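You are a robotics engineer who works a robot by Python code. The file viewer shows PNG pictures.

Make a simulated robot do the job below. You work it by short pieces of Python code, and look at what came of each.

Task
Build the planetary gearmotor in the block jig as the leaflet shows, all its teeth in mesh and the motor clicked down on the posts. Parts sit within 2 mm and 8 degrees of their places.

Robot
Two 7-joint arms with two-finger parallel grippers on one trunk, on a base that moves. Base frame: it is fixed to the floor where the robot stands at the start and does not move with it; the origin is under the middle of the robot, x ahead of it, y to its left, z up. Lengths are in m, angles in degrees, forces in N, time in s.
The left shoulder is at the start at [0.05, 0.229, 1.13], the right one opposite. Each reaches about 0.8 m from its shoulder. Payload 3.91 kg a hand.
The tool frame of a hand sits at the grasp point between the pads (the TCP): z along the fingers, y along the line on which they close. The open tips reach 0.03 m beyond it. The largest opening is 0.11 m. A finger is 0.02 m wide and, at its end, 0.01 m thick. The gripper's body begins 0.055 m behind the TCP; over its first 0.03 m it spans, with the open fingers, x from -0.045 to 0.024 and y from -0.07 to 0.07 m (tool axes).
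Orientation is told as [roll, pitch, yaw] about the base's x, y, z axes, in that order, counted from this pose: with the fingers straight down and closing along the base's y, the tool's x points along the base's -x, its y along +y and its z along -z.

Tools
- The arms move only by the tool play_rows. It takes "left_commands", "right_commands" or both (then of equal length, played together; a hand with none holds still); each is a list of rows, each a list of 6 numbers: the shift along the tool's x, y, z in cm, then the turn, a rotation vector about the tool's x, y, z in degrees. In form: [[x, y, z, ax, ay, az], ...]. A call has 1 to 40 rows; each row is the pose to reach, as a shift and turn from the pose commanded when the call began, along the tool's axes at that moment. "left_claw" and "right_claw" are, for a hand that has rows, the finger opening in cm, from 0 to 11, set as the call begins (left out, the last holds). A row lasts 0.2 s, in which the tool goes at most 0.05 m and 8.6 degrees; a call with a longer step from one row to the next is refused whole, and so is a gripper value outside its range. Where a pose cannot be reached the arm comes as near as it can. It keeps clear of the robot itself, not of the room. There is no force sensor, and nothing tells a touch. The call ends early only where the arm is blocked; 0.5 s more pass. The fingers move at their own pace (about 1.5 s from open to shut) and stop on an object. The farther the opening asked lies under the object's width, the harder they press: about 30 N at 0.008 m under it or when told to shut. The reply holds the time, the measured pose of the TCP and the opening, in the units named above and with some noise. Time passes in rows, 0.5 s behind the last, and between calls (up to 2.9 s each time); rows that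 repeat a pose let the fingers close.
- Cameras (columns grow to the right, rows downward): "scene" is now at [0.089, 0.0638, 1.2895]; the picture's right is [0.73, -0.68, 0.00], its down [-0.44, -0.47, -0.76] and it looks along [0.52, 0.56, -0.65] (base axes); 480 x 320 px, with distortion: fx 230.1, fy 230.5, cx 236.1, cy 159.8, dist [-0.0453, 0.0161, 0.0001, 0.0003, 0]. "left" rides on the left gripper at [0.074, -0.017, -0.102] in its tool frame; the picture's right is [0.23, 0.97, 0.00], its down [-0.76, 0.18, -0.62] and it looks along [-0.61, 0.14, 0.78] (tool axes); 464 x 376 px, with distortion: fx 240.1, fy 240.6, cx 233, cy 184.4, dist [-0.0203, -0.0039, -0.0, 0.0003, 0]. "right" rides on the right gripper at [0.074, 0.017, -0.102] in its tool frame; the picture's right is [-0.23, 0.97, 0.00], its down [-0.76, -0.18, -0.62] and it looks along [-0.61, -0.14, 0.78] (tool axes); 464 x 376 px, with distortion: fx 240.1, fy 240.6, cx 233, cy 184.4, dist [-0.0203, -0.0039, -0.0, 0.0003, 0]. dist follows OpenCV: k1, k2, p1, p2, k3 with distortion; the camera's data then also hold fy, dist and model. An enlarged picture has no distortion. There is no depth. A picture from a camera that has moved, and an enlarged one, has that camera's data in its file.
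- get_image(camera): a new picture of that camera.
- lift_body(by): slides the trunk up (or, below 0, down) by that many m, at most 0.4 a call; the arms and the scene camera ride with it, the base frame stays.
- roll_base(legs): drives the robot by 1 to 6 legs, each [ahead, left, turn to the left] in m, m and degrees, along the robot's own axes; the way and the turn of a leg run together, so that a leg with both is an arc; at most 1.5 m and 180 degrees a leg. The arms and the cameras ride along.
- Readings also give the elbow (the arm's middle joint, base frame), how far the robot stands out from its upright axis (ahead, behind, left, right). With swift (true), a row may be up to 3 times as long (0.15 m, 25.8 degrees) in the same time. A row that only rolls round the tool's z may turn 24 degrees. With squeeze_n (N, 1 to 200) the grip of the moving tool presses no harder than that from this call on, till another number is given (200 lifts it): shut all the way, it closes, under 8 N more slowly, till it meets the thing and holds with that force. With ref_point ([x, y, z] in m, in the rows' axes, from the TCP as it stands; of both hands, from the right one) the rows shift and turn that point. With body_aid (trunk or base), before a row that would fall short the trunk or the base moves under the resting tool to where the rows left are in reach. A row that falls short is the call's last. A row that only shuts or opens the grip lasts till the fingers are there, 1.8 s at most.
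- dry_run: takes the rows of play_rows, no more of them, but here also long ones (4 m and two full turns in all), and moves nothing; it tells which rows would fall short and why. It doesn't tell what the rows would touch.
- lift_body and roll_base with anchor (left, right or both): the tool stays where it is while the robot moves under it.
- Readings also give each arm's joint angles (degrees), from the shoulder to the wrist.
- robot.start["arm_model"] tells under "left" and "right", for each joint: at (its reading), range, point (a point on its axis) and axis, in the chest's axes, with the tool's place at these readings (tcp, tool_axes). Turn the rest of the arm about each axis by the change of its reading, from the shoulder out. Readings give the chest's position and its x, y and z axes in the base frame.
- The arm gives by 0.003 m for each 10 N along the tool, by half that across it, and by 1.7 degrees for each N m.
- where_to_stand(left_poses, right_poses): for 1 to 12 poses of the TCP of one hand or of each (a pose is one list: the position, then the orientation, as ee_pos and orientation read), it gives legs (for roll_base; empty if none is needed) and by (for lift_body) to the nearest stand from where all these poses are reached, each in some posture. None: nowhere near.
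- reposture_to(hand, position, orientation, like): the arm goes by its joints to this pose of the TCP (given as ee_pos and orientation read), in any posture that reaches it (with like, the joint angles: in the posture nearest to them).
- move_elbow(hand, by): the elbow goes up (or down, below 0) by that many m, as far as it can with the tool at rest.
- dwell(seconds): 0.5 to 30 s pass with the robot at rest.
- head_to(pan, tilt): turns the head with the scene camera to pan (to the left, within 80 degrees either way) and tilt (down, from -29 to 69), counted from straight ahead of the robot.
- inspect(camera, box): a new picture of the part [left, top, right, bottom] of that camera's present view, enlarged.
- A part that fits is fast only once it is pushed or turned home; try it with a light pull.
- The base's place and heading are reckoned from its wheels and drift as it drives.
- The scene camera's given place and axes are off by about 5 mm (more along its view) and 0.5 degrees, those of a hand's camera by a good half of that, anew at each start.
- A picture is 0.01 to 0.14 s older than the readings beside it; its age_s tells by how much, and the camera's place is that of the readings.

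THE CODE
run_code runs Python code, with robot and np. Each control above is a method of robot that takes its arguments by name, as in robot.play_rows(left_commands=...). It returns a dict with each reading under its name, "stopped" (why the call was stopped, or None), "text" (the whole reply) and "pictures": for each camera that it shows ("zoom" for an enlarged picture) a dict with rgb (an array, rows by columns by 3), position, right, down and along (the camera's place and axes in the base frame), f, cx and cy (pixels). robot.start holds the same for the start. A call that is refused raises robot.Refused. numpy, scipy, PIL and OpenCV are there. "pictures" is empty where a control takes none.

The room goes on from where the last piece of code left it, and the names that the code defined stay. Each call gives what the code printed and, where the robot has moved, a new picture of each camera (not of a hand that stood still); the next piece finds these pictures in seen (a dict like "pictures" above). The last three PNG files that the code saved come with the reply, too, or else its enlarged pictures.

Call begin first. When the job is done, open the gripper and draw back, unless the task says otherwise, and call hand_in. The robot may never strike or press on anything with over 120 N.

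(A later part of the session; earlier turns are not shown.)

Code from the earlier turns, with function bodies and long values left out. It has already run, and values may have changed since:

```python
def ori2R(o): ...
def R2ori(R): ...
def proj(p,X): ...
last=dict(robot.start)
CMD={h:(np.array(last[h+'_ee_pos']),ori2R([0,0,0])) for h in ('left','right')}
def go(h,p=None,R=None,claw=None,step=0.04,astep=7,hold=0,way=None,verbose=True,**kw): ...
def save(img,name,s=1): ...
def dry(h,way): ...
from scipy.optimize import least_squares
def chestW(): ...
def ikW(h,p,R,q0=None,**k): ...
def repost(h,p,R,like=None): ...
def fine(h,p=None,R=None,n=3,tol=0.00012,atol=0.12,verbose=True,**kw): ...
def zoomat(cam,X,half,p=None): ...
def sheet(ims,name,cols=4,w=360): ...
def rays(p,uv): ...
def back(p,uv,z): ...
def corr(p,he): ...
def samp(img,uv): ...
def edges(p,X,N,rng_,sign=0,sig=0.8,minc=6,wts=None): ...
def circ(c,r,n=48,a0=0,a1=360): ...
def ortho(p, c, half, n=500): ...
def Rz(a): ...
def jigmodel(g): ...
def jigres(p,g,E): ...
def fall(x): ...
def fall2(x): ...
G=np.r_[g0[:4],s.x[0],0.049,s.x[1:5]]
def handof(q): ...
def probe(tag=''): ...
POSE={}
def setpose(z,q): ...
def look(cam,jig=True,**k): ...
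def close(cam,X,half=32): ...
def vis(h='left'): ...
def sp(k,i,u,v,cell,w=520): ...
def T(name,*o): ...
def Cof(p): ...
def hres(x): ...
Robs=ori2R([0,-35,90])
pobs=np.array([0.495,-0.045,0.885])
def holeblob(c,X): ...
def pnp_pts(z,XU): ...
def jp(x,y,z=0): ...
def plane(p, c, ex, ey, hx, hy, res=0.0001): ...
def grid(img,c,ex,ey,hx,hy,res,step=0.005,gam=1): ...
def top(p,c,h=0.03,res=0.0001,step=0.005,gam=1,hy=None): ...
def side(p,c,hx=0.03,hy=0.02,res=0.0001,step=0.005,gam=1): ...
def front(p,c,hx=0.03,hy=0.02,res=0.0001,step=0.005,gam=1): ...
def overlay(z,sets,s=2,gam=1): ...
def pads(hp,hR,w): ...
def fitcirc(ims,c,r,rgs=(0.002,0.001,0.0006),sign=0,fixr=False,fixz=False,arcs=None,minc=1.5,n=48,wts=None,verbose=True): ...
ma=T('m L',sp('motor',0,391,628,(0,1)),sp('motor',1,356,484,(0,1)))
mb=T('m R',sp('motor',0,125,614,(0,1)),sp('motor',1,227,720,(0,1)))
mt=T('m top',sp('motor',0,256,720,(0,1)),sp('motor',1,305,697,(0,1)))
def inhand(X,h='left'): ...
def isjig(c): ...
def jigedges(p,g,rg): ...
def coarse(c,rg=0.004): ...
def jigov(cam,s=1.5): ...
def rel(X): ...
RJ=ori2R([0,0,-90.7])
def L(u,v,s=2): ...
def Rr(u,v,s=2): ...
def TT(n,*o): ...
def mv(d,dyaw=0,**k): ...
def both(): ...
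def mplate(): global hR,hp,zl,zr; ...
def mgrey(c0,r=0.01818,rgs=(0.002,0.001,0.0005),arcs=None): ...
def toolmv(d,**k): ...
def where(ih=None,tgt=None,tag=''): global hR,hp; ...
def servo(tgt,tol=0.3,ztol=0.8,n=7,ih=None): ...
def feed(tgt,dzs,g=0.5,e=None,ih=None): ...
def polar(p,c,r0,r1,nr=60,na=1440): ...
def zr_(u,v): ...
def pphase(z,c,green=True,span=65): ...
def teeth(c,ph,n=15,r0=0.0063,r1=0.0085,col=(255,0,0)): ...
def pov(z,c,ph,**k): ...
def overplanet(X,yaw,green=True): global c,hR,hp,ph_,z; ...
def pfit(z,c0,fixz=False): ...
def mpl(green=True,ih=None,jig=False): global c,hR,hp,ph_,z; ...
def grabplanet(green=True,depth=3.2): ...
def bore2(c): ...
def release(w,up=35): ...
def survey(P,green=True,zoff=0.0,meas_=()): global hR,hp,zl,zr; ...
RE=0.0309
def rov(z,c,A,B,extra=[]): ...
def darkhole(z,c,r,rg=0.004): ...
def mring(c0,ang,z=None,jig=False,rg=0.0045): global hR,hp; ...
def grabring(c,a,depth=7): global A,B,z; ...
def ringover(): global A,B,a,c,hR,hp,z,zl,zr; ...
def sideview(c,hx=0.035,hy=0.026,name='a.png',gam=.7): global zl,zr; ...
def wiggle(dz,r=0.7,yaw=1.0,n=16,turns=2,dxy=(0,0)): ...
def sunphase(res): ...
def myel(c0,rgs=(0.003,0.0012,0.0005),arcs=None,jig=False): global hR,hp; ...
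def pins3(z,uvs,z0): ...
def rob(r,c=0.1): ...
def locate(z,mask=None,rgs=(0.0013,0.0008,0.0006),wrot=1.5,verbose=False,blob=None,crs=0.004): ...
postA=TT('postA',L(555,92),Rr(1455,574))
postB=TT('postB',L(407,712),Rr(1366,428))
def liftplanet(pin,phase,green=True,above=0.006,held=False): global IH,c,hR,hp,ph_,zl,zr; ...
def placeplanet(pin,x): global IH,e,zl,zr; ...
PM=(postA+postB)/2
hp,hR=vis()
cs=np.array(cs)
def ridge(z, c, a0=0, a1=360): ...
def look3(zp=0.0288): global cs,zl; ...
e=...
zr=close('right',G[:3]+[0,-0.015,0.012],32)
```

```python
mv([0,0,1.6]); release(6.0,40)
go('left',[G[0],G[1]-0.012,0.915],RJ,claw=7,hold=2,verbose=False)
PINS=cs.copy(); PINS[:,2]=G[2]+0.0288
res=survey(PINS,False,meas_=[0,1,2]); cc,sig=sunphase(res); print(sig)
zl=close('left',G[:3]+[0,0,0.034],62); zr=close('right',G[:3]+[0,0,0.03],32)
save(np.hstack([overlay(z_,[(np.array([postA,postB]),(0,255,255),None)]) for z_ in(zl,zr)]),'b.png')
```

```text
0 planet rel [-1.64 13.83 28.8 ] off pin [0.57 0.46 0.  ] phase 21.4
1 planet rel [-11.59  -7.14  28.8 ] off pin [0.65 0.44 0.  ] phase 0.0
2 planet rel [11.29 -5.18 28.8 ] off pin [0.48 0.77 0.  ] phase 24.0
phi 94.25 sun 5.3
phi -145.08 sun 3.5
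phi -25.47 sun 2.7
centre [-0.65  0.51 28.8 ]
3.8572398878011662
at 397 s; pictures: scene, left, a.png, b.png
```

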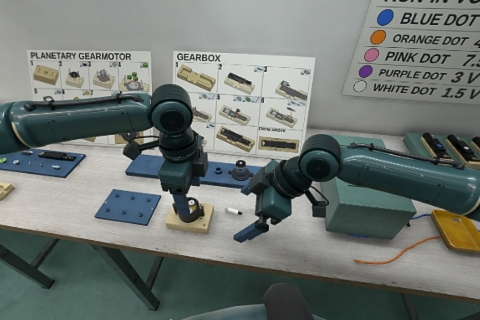

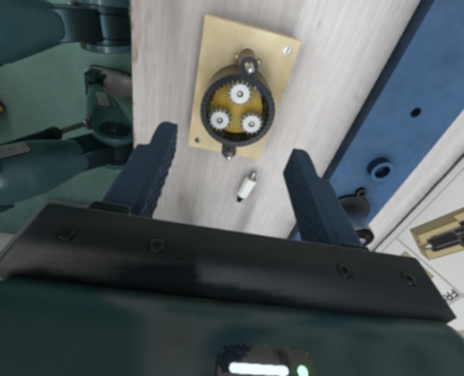

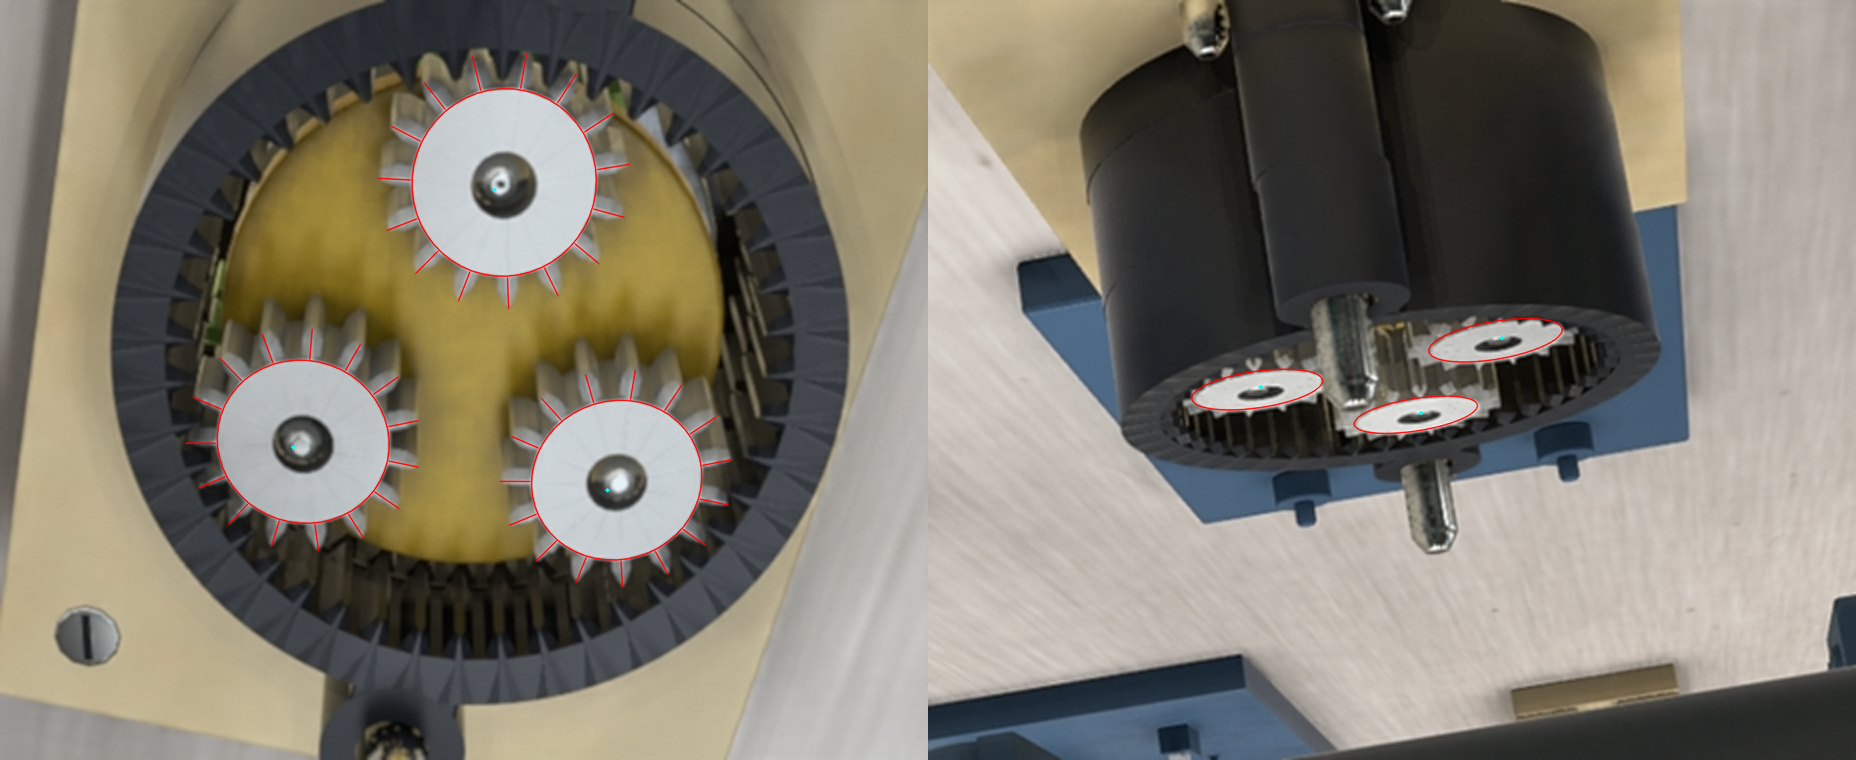

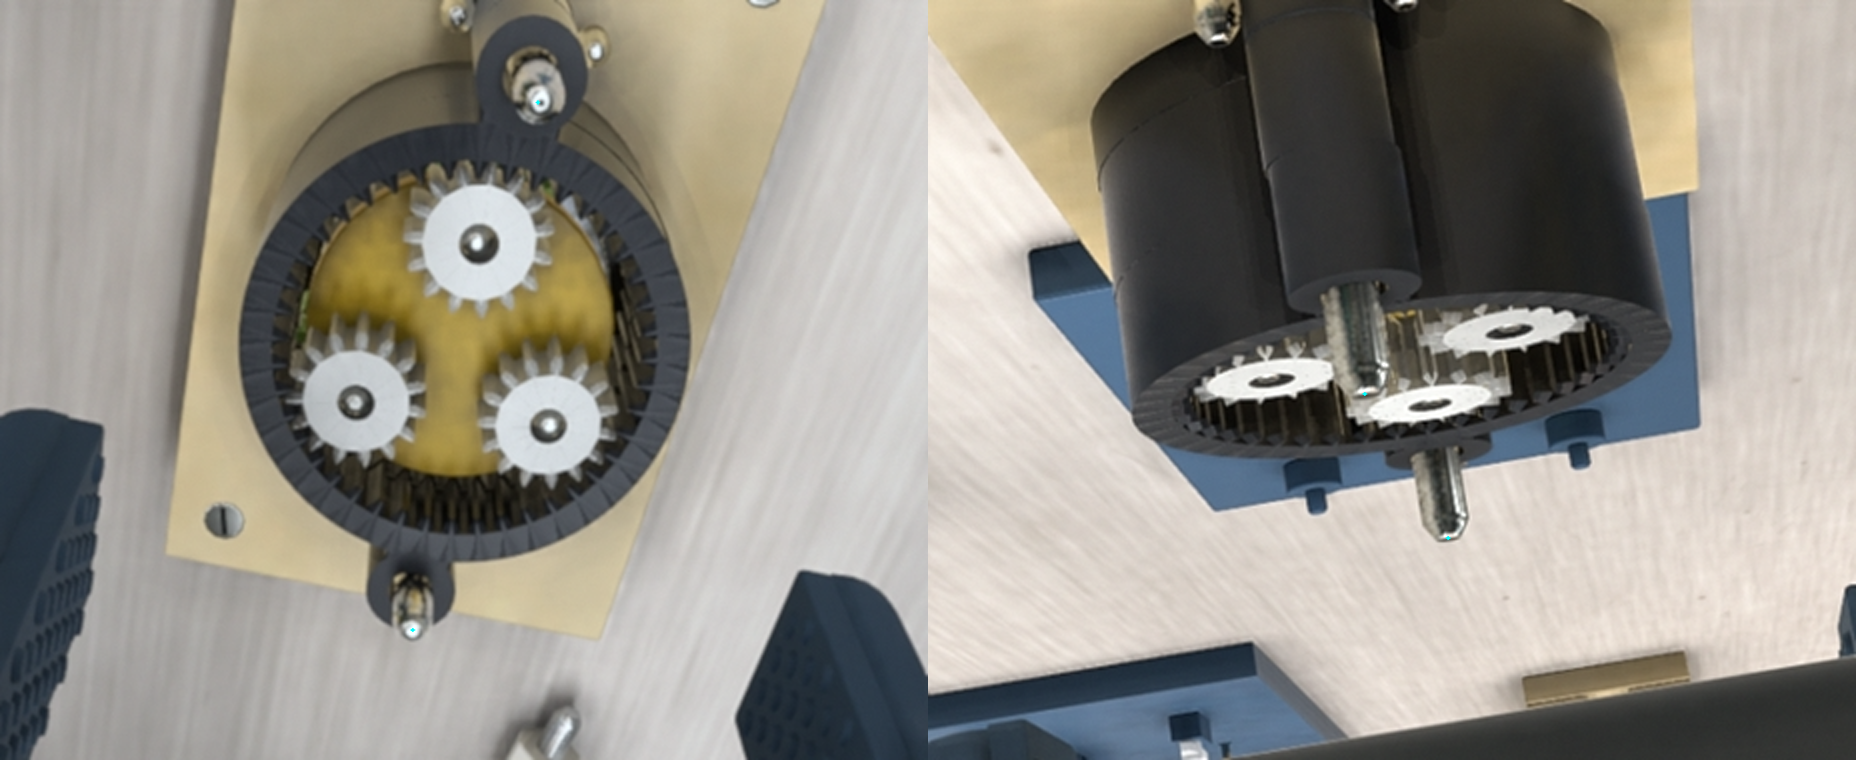

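```python
go('right',pobs+[-0.06,-0.12,0.15],Robs,step=0.035)
XM=np.array([0.6582,-0.0068,0.8185])
Rm=ori2R([0,0,-90.37])
go('left',way=[([G[0],G[1]-0.01,0.935],RJ),([XM[0]-0.035,XM[1],0.935],Rm)],claw=4.4,step=0.025,hold=1)
look('left',jig=False); m1=close('left',XM+[0,0,0.015],60)
go('left',[XM[0],XM[1],0.905],Rm,step=0.015,hold=1)
look('left',jig=False); hp,hR=vis(); m2=close('left',XM+[0,0,0.015],62)
save(np.hstack([overlay(m,[(np.array([ma,mb,mt]),(0,255,255),None)],gam=.6) for m in(m1,m2)]),'a.png')
```

```text
right t 398.2 pos [ 0.4354 -0.1655  1.0353] err mm [ 0.4 -0.5  0.3] rot [ 0.   -0.16  0.09] w 0.11
left t 400.5 pos [ 0.6219 -0.0065  0.9335] err mm [-1.3  0.3 -1.5] rot [ 0.2   0.1  -0.23] w 0.0447
left t 402.2 pos [ 0.659  -0.0075  0.9062] err mm [ 0.8 -0.7  1.2] rot [ 0.1   0.1  -0.23] w 0.0447
at 402 s; pictures: scene, right, left, a.png
```

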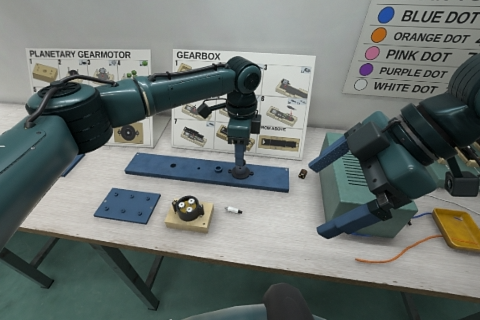

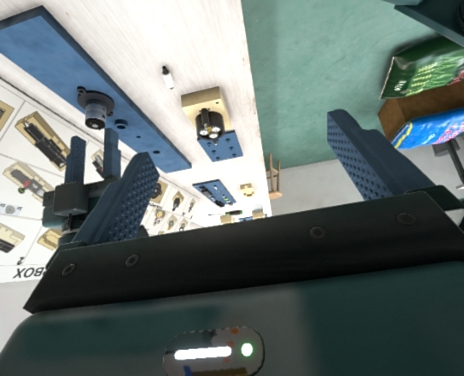

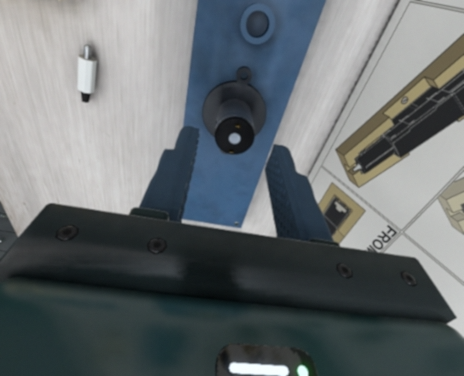

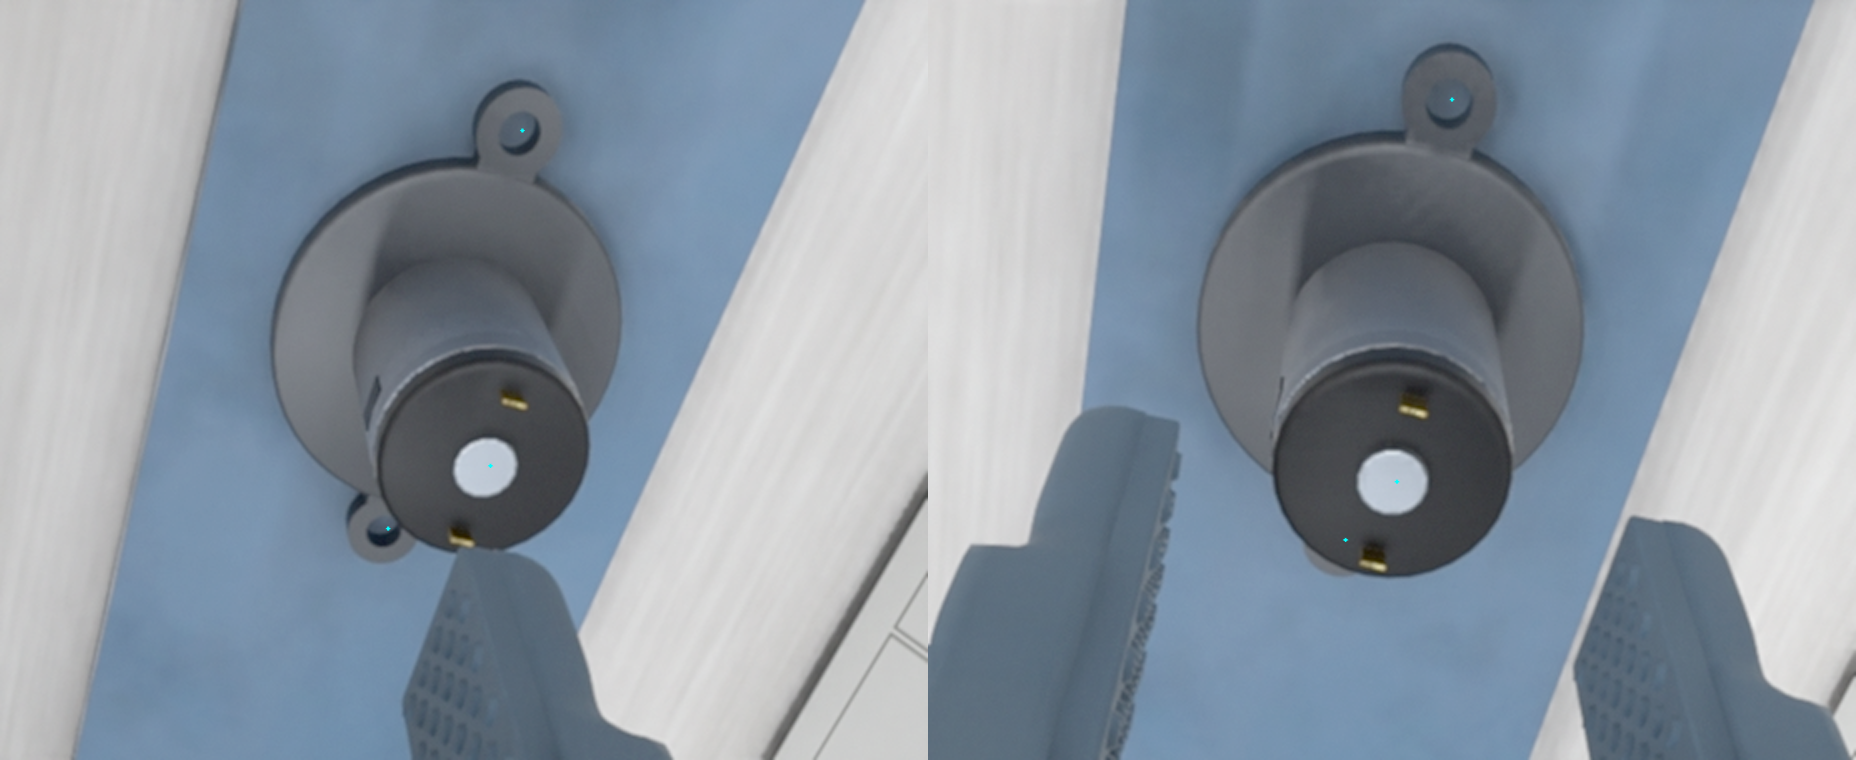

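```python
def mflange(c0,jig=False,rgs=(0.002,0.001,0.0006),z=None,arcs=[[(-40,70),(110,220)]]):
    global hp,hR
    if z is None: look('left',jig=jig); z=close('left',c0+[0,0,0.008],66)
    hp,hR=vis()
    x=fitcirc([z],c0,0.0258,rgs=rgs,fixr=True,arcs=arcs,verbose=False,minc=0.8,n=72)
    print('flange',np.round(x[:3]*1000,1),'in hand',np.round(inhand(x[:3])*1000,2)); return z,x
Pm=back(m1,[((u+.5)/2-.5,(v+.5)/2-.5) for u,v in[(519,133),(382,531)]],0.8195); print(Pm,np.linalg.norm(Pm[0]-Pm[1]),np.degrees(np.arctan2(*(Pm[0]-Pm[1])[[1,0]])))
z,x=mflange(np.array([0.6577,-0.0068,0.8195]),z=m2)
toolmv(inhand(np.array([0.6577,-0.0068,0.8193]))*1000-[0,0,36],step=0.01,hold=1)
look('left',jig=False); hp,hR=vis(); z,x=mflange(hp+hR@[0,0,0.036])
save(overlay(z,[(circ(x[:3],x[3])[0],(255,0,0),True)]+pads(hp,hR,0.0447),gam=.6),'a.png')
```

```text
[[ 0.6582  0.0237  0.8195]
 [ 0.6572 -0.0386  0.8195]] 0.062280461890605564 89.06409011577317
flange [657.8  -7.7 819.3] in hand [-1.1   0.76 86.25]
flange [657.9  -6.2 817.9] in hand [-0.26  0.39 37.67]
at 404 s; pictures: scene, left, a.png
```

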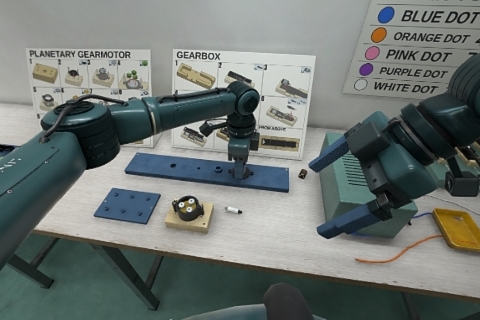

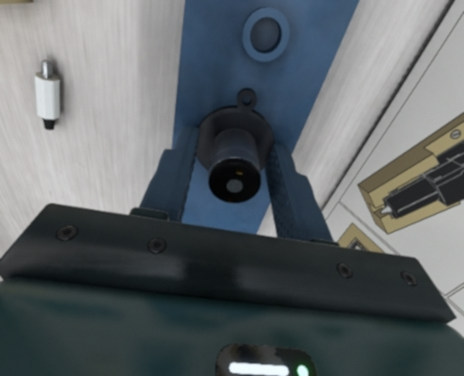

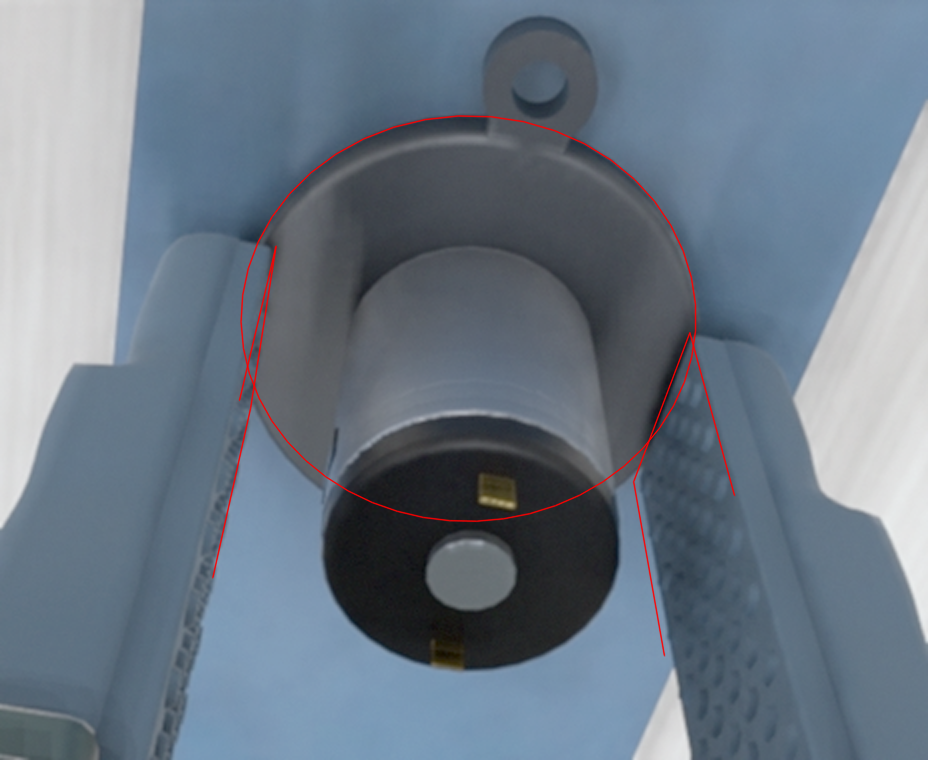

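```python
toolmv([0,0.3,0])
go('left',claw=0,squeeze_n=40,hold=3)
mv([0,0,25],step=0.005); print(last['left_gripper_width'])
p=CMD['left'][0]; PM=(postA+postB)/2; R=Rz(1.0)@CMD['left'][1]
go('left',way=[([p[0],p[1],0.945],CMD['left'][1]),([PM[0],PM[1]-0.0005,0.945],R),([PM[0],PM[1]-0.0005,0.919],R)],step=0.02,hold=1)
go('right',pobs,Robs,step=0.03,hold=1)
both(); hp,hR=vis(); c0=hp+hR@[-0.001,0,0.035]
zl=close('left',c0+[0,0,0.008],66); zr=close('right',c0-[0,0,0.01],32)
print(rel(c0),R2ori(hR),POSE['left']['q'],POSE['right']['q'])
save(np.hstack([overlay(zl,[],gam=.6),overlay(zr,[],gam=.6)]),'b.png')
save(side(zr,c0-[0,0,0.008],0.028,0.015,0.00004,0.002,gam=.6),'a.png')
```

```text
left t 405.5 pos [ 0.6568 -0.0069  0.8556] err mm [-2.4  0.1  0.8] rot [0.1  0.1  0.17] w 0.0275
0.0275
left t 410.8 pos [0.5054 0.0956 0.919 ] err mm [ 0.9  0.2 -0. ] rot [ 0.2   0.1  -0.23] w 0.0275
right t 412.8 pos [ 0.4961 -0.0458  0.8851] err mm [ 1.1 -0.8  0.1] rot [-0.1   0.08  0.36] w 0.11
[ 0.25  0.67 60.37] [ -0.0052   0.2362 -89.5615] (0.035, [13, 24, 24, 0, 0, 14, 3]) (0.026, [19, 24, 2, 24, 0, 0, 11])
at 413 s; pictures: scene, right, left, b.png, a.png
```

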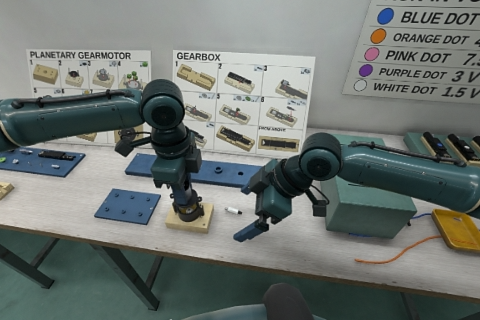

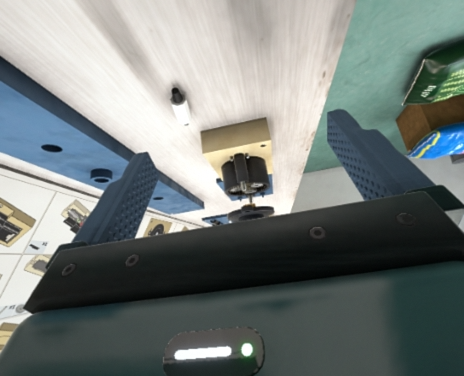

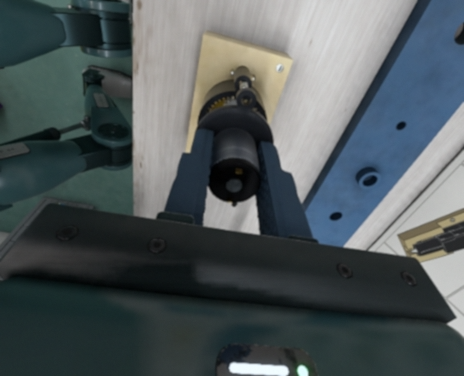

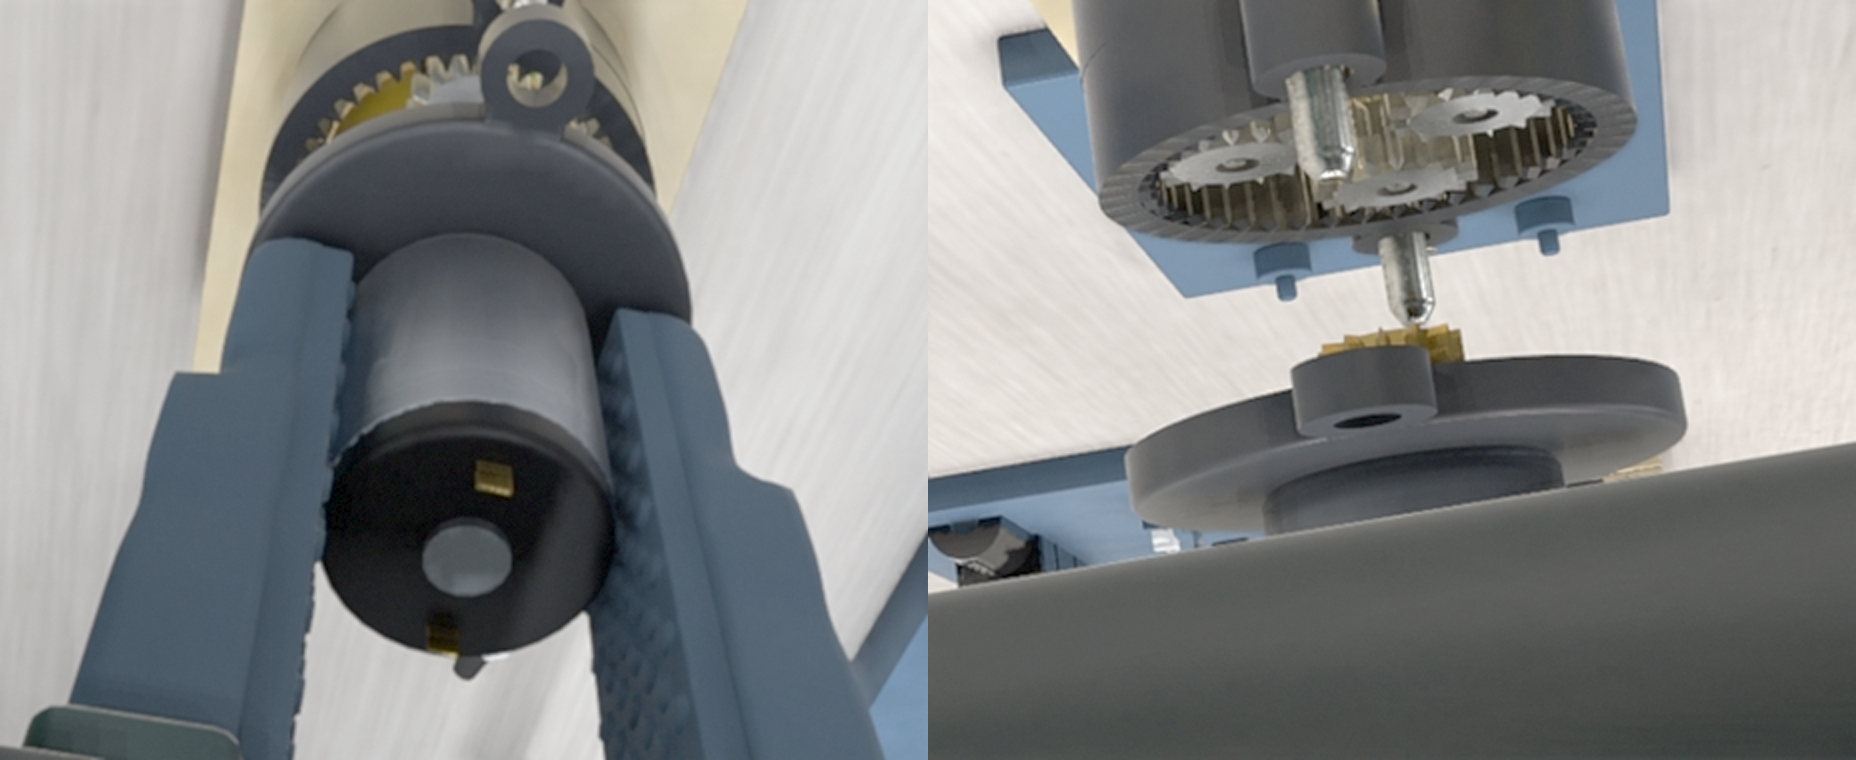

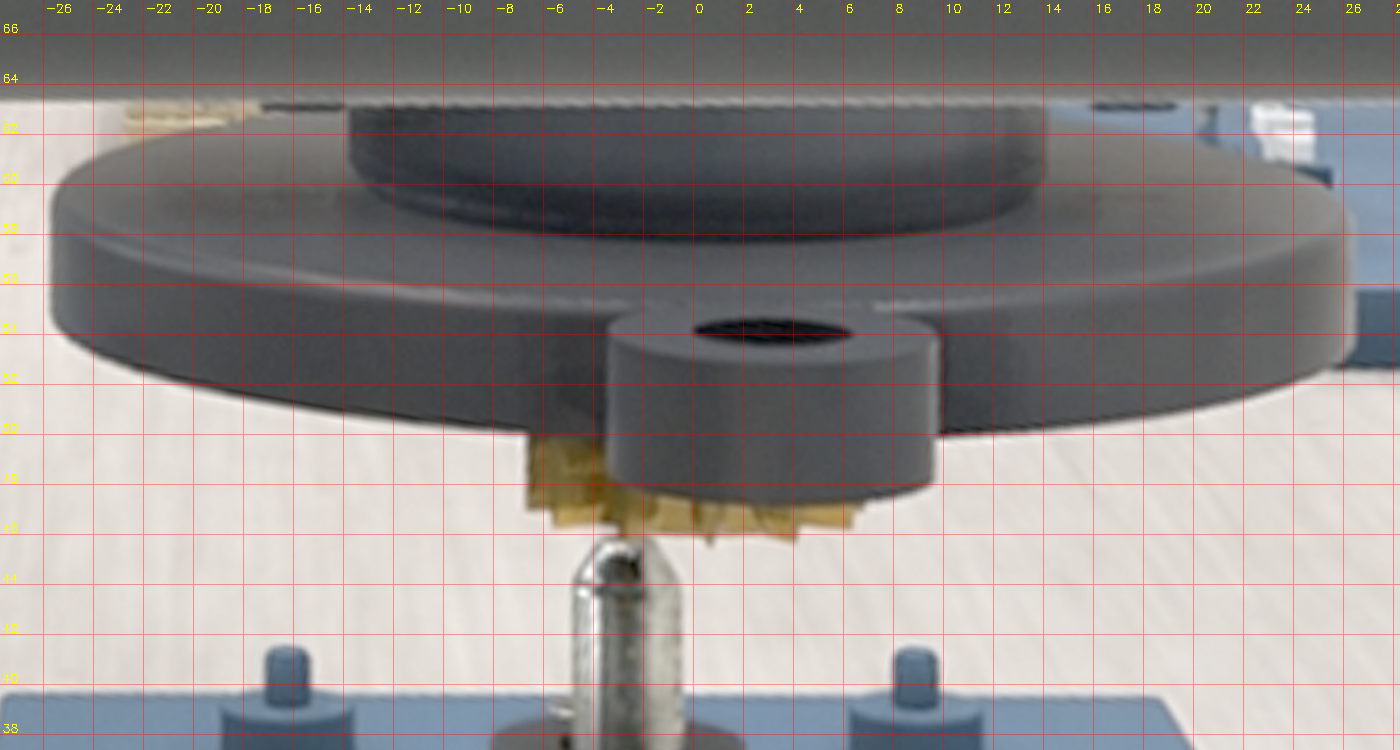

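```python
def mres(x):
    c=G[:3]+x[:3]/1000; u=Rz(x[3])@[RE,0,0]; n=np.array([x[4]*0+0,0,0]); dz=np.array([0,0,np.radians(x[4])*RE])
    A=c+u+dz; B=c-u-dz
    r=list((proj(zl,A)[0]-L(537,78)[1:]))+list(proj(zr,B)[0]-Rr(1367,420)[1:])
    r+=[(x[0]-0.3)*8,(x[4]-0)*5]
    return r
s=least_squares(mres,[0.3,0.5,59.1,90,0]); print(s.x,s.fun)
c=G[:3]+s.x[:3]/1000; u=Rz(s.x[3])@[RE,0,0]; A=c+u; B=c-u
print('in hand',inhand(c)*1000,'A-postA',(A-postA)*1000,'B-postB',(B-postB)*1000)
ex=[(np.array([postA,postB]),(0,255,255),None),(circ(c-[0,0,0.005],0.0258)[0],(0,255,0),True),(circ(c-[0,0,0.012],0.0069)[0],(0,255,0),True),(circ(c,0.0138)[0],(255,0,0),True),(circ(c+[0,0,0.0405],0.0038)[0],(255,0,0),True)]
save(np.hstack([rov(zl,c,A,B,ex),rov(zr,c,A,B,ex)]),'a.png')
```

```text
[ 0.2604  0.453  59.8531 89.5787 -0.0054] [ 0.2529  0.0378 -0.2095  0.0112 -0.317  -0.0272]
in hand [-1.2188  0.0129 35.5166] A-postA [ 0.6777  0.0059 21.0087] B-postB [-0.0445 -0.1996 20.922 ]
at 413 s; pictures: a.png
```

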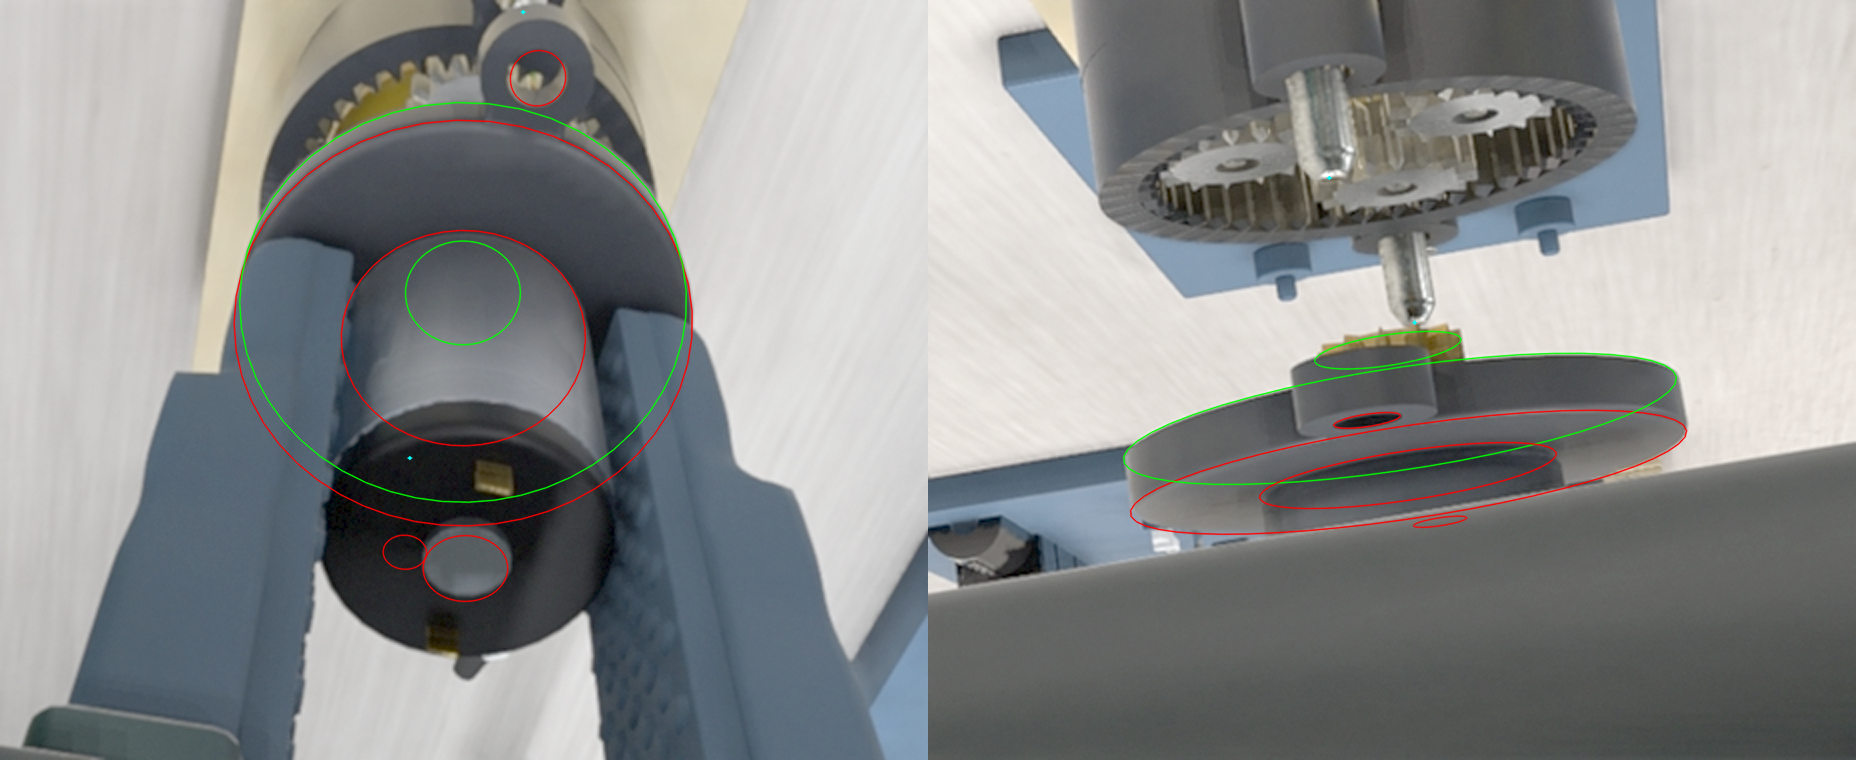

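```python
print(rel(c), inhand(c), rel(PM))
```

```text
[ 0.26  0.45 59.85] [-0.0012  0.      0.0355] [-0.06  0.55 38.89]
at 413 s; pictures: none, as the robot has not moved
```

```python
IH=inhand(c)+np.array([0,0,0.005]); print(IH)
mv([0,0,-11],0.65)
e=servo(PM+np.array([0,0,0.002]))
sideview(PM+np.array([0,0,0.0]),hx=0.042,hy=0.024)
```

```text
[-0.0012  0.      0.0405]
 off [ 0.32 -0.67  2.91] ori [ -0.02   0.17 -88.67] cmd-vis [-0.3 -0.9 -1.7] 0.036
 off [ 0.41 -0.57 -1.16] ori [ -0.19   0.13 -88.66] cmd-vis [-0.7 -0.7 -0.5] 0.032
 off [ 0.46 -0.65 -0.86] ori [ -0.17   0.12 -88.67] cmd-vis [-0.9 -0.3 -0.2] 0.046
 off [0.17 0.73 0.38] ori [ -0.02   0.23 -88.68] cmd-vis [-0.8 -1.2 -1. ] 0.039
 off [-0.71  0.66  0.38] ori [  0.04   0.18 -88.64] cmd-vis [ 0.  -1.6 -1.2] 0.036
 off [-0.7  -0.31 -0.44] ori [ -0.03   0.18 -88.66] cmd-vis [ 0.4 -1.  -0.6] 0.032
 off [ 0.28 -0.11  0.25] ori [ -0.02   0.23 -88.67] cmd-vis [-0.2 -1.  -1. ] 0.038
at 416 s; pictures: scene, left
```

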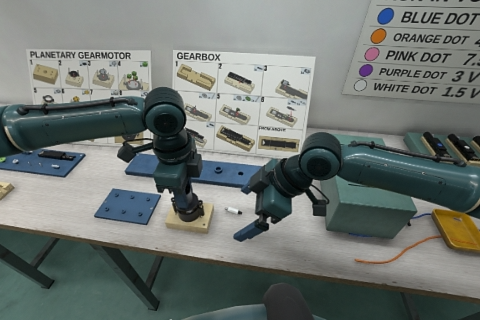

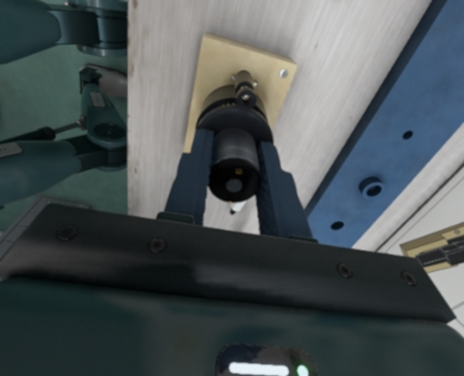

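```python
import os; print(os.getcwd(), [ (f,os.path.getmtime(f)) for f in os.listdir('.') if f.endswith('.png')][:20])
sideview(PM+np.array([0,0,0.0]),hx=0.042,hy=0.024)
```

```text
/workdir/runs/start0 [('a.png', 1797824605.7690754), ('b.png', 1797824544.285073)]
at 416 s; pictures: none, as the robot has not moved
```

View /workdir/runs/start0/a.png

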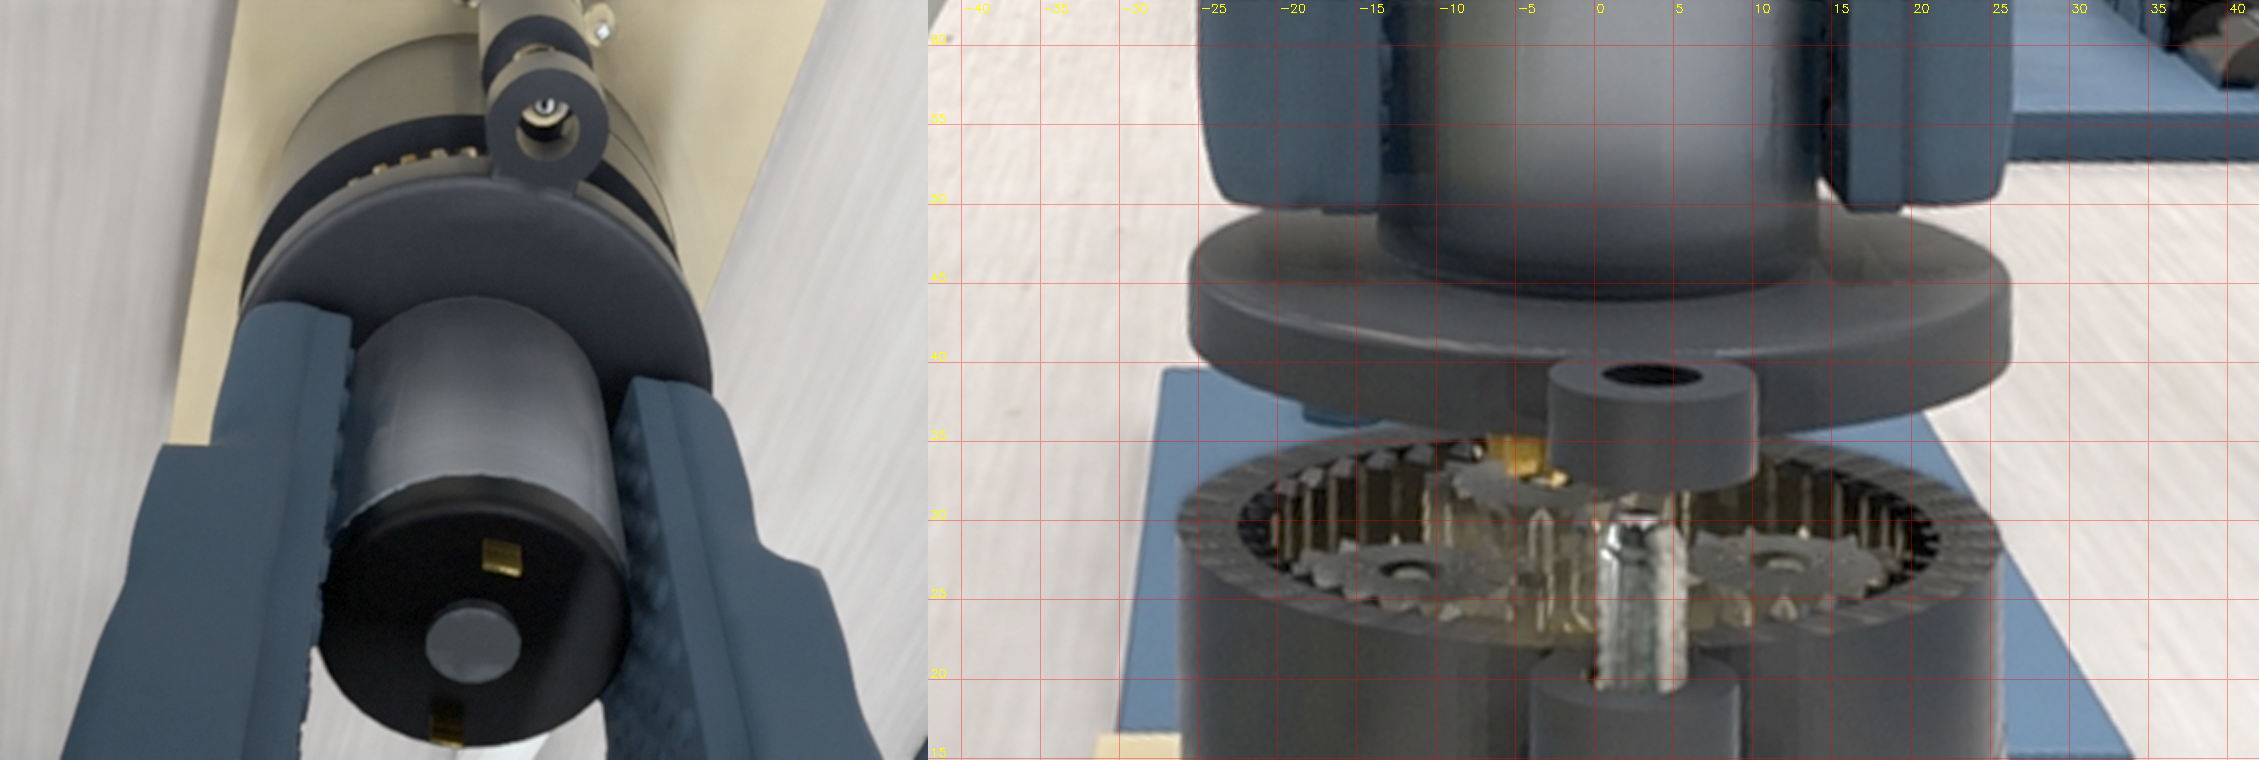

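```python
T=PM+np.array([-0.0002,0,0])
e=where(None,T)
e=feed(T,[-1,-1,-1,-0.8],e=e,g=0.4)
sideview(PM+np.array([0,0,0.0]),hx=0.042,hy=0.024)
```

```text
off [ 0.45 -0.16  1.88] ori [ -0.03   0.23 -88.68] cmd-vis [-0.2 -1.  -0.6] 0.039
feed off [ 0.54 -0.15  2.31] ori [  0.01   0.24 -88.67] cmd-vis [-0.4 -0.9 -2.1] 0.038
feed off [-0.29 -0.35  1.14] ori [ -0.02   0.15 -88.66] cmd-vis [ 0.2 -0.7 -1.9] 0.036
feed off [-0.38 -0.18 -0.02] ori [  0.     0.06 -88.66] cmd-vis [ 0.4 -0.8 -1.7] 0.035
feed off [-0.31 -0.21 -0.34] ori [  0.01   0.07 -88.67] cmd-vis [ 0.5 -0.7 -2.2] 0.046
at 418 s; pictures: scene
```

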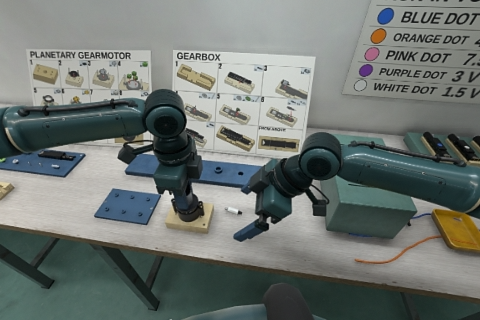

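View /workdir/runs/start0/a.png

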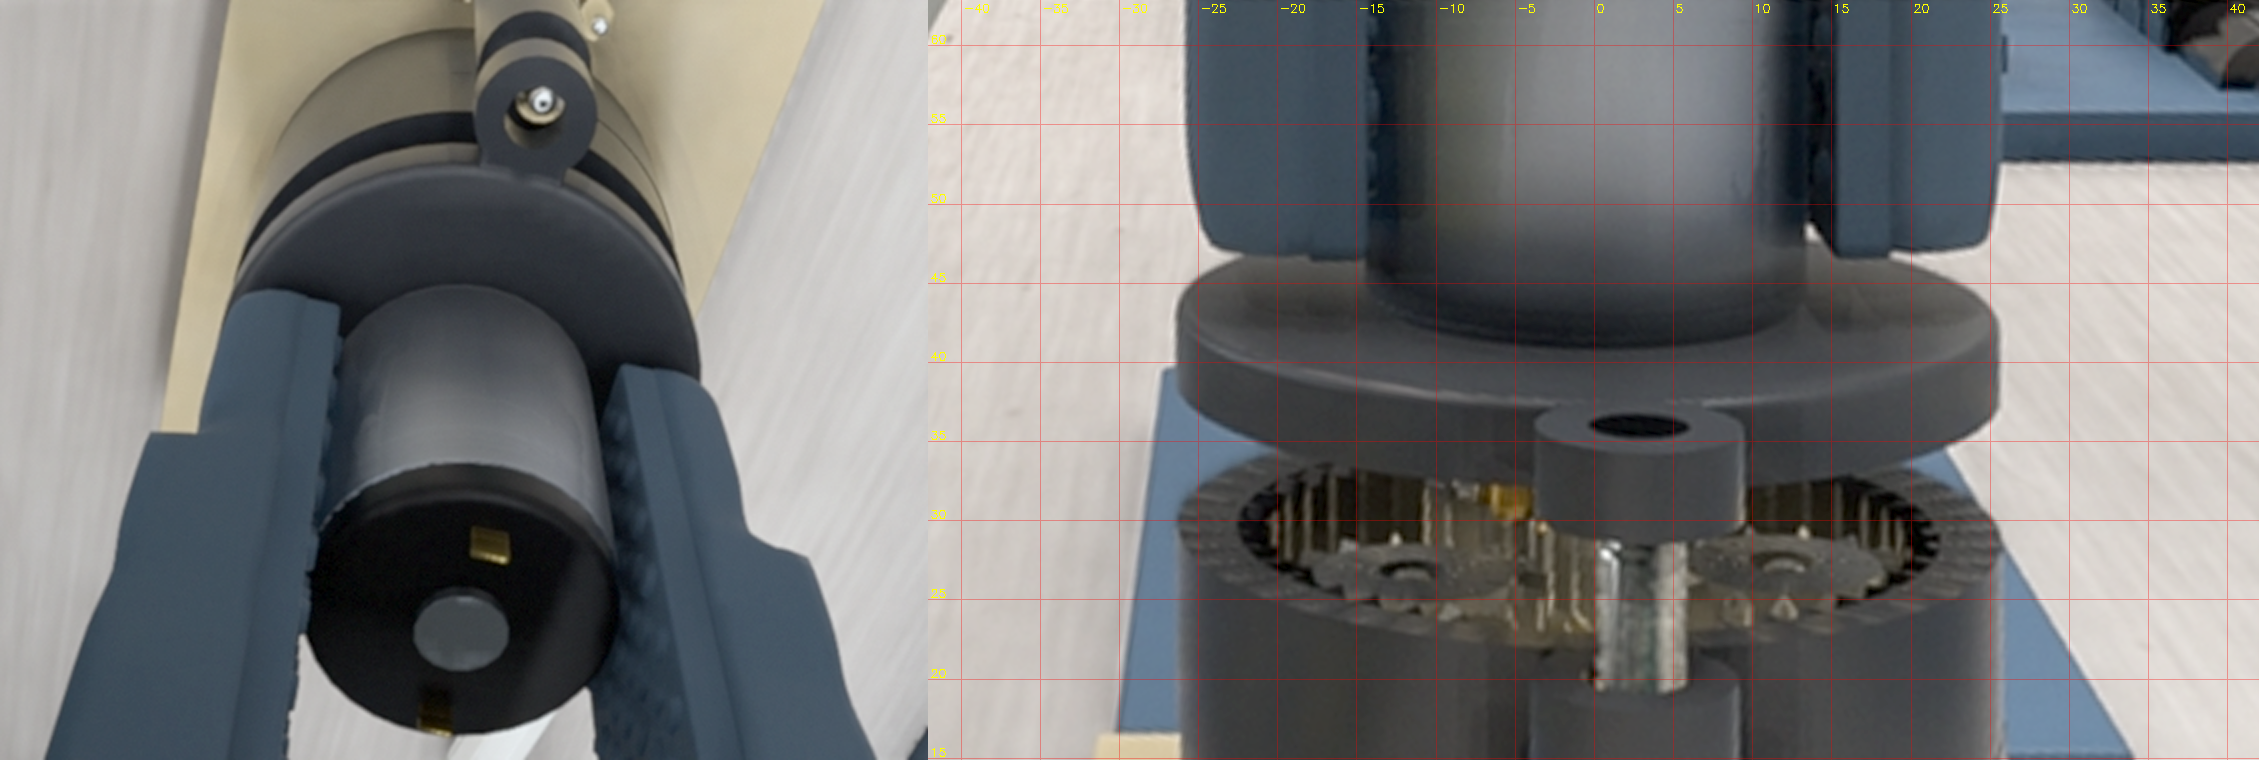

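```python
wiggle(-1.2,r=0.4,yaw=0.4,n=8,turns=1,dxy=(0.1,0.15)); e=where(None,T)
wiggle(-1.2,r=0.4,yaw=0.4,n=8,turns=1); e=where(None,T)
sideview(PM+np.array([0,0,-0.003]),hx=0.042,hy=0.024)
```

```text
off [ 0.21  0.17 -2.69] ori [  0.02   0.18 -88.71] cmd-vis [ 0.  -0.8 -1.1] 0.033
 off [ 0.23 -0.05 -3.08] ori [  0.1    0.17 -88.7 ] cmd-vis [ 0.1 -0.6 -1.9] 0.032
at 422 s; pictures: scene
```

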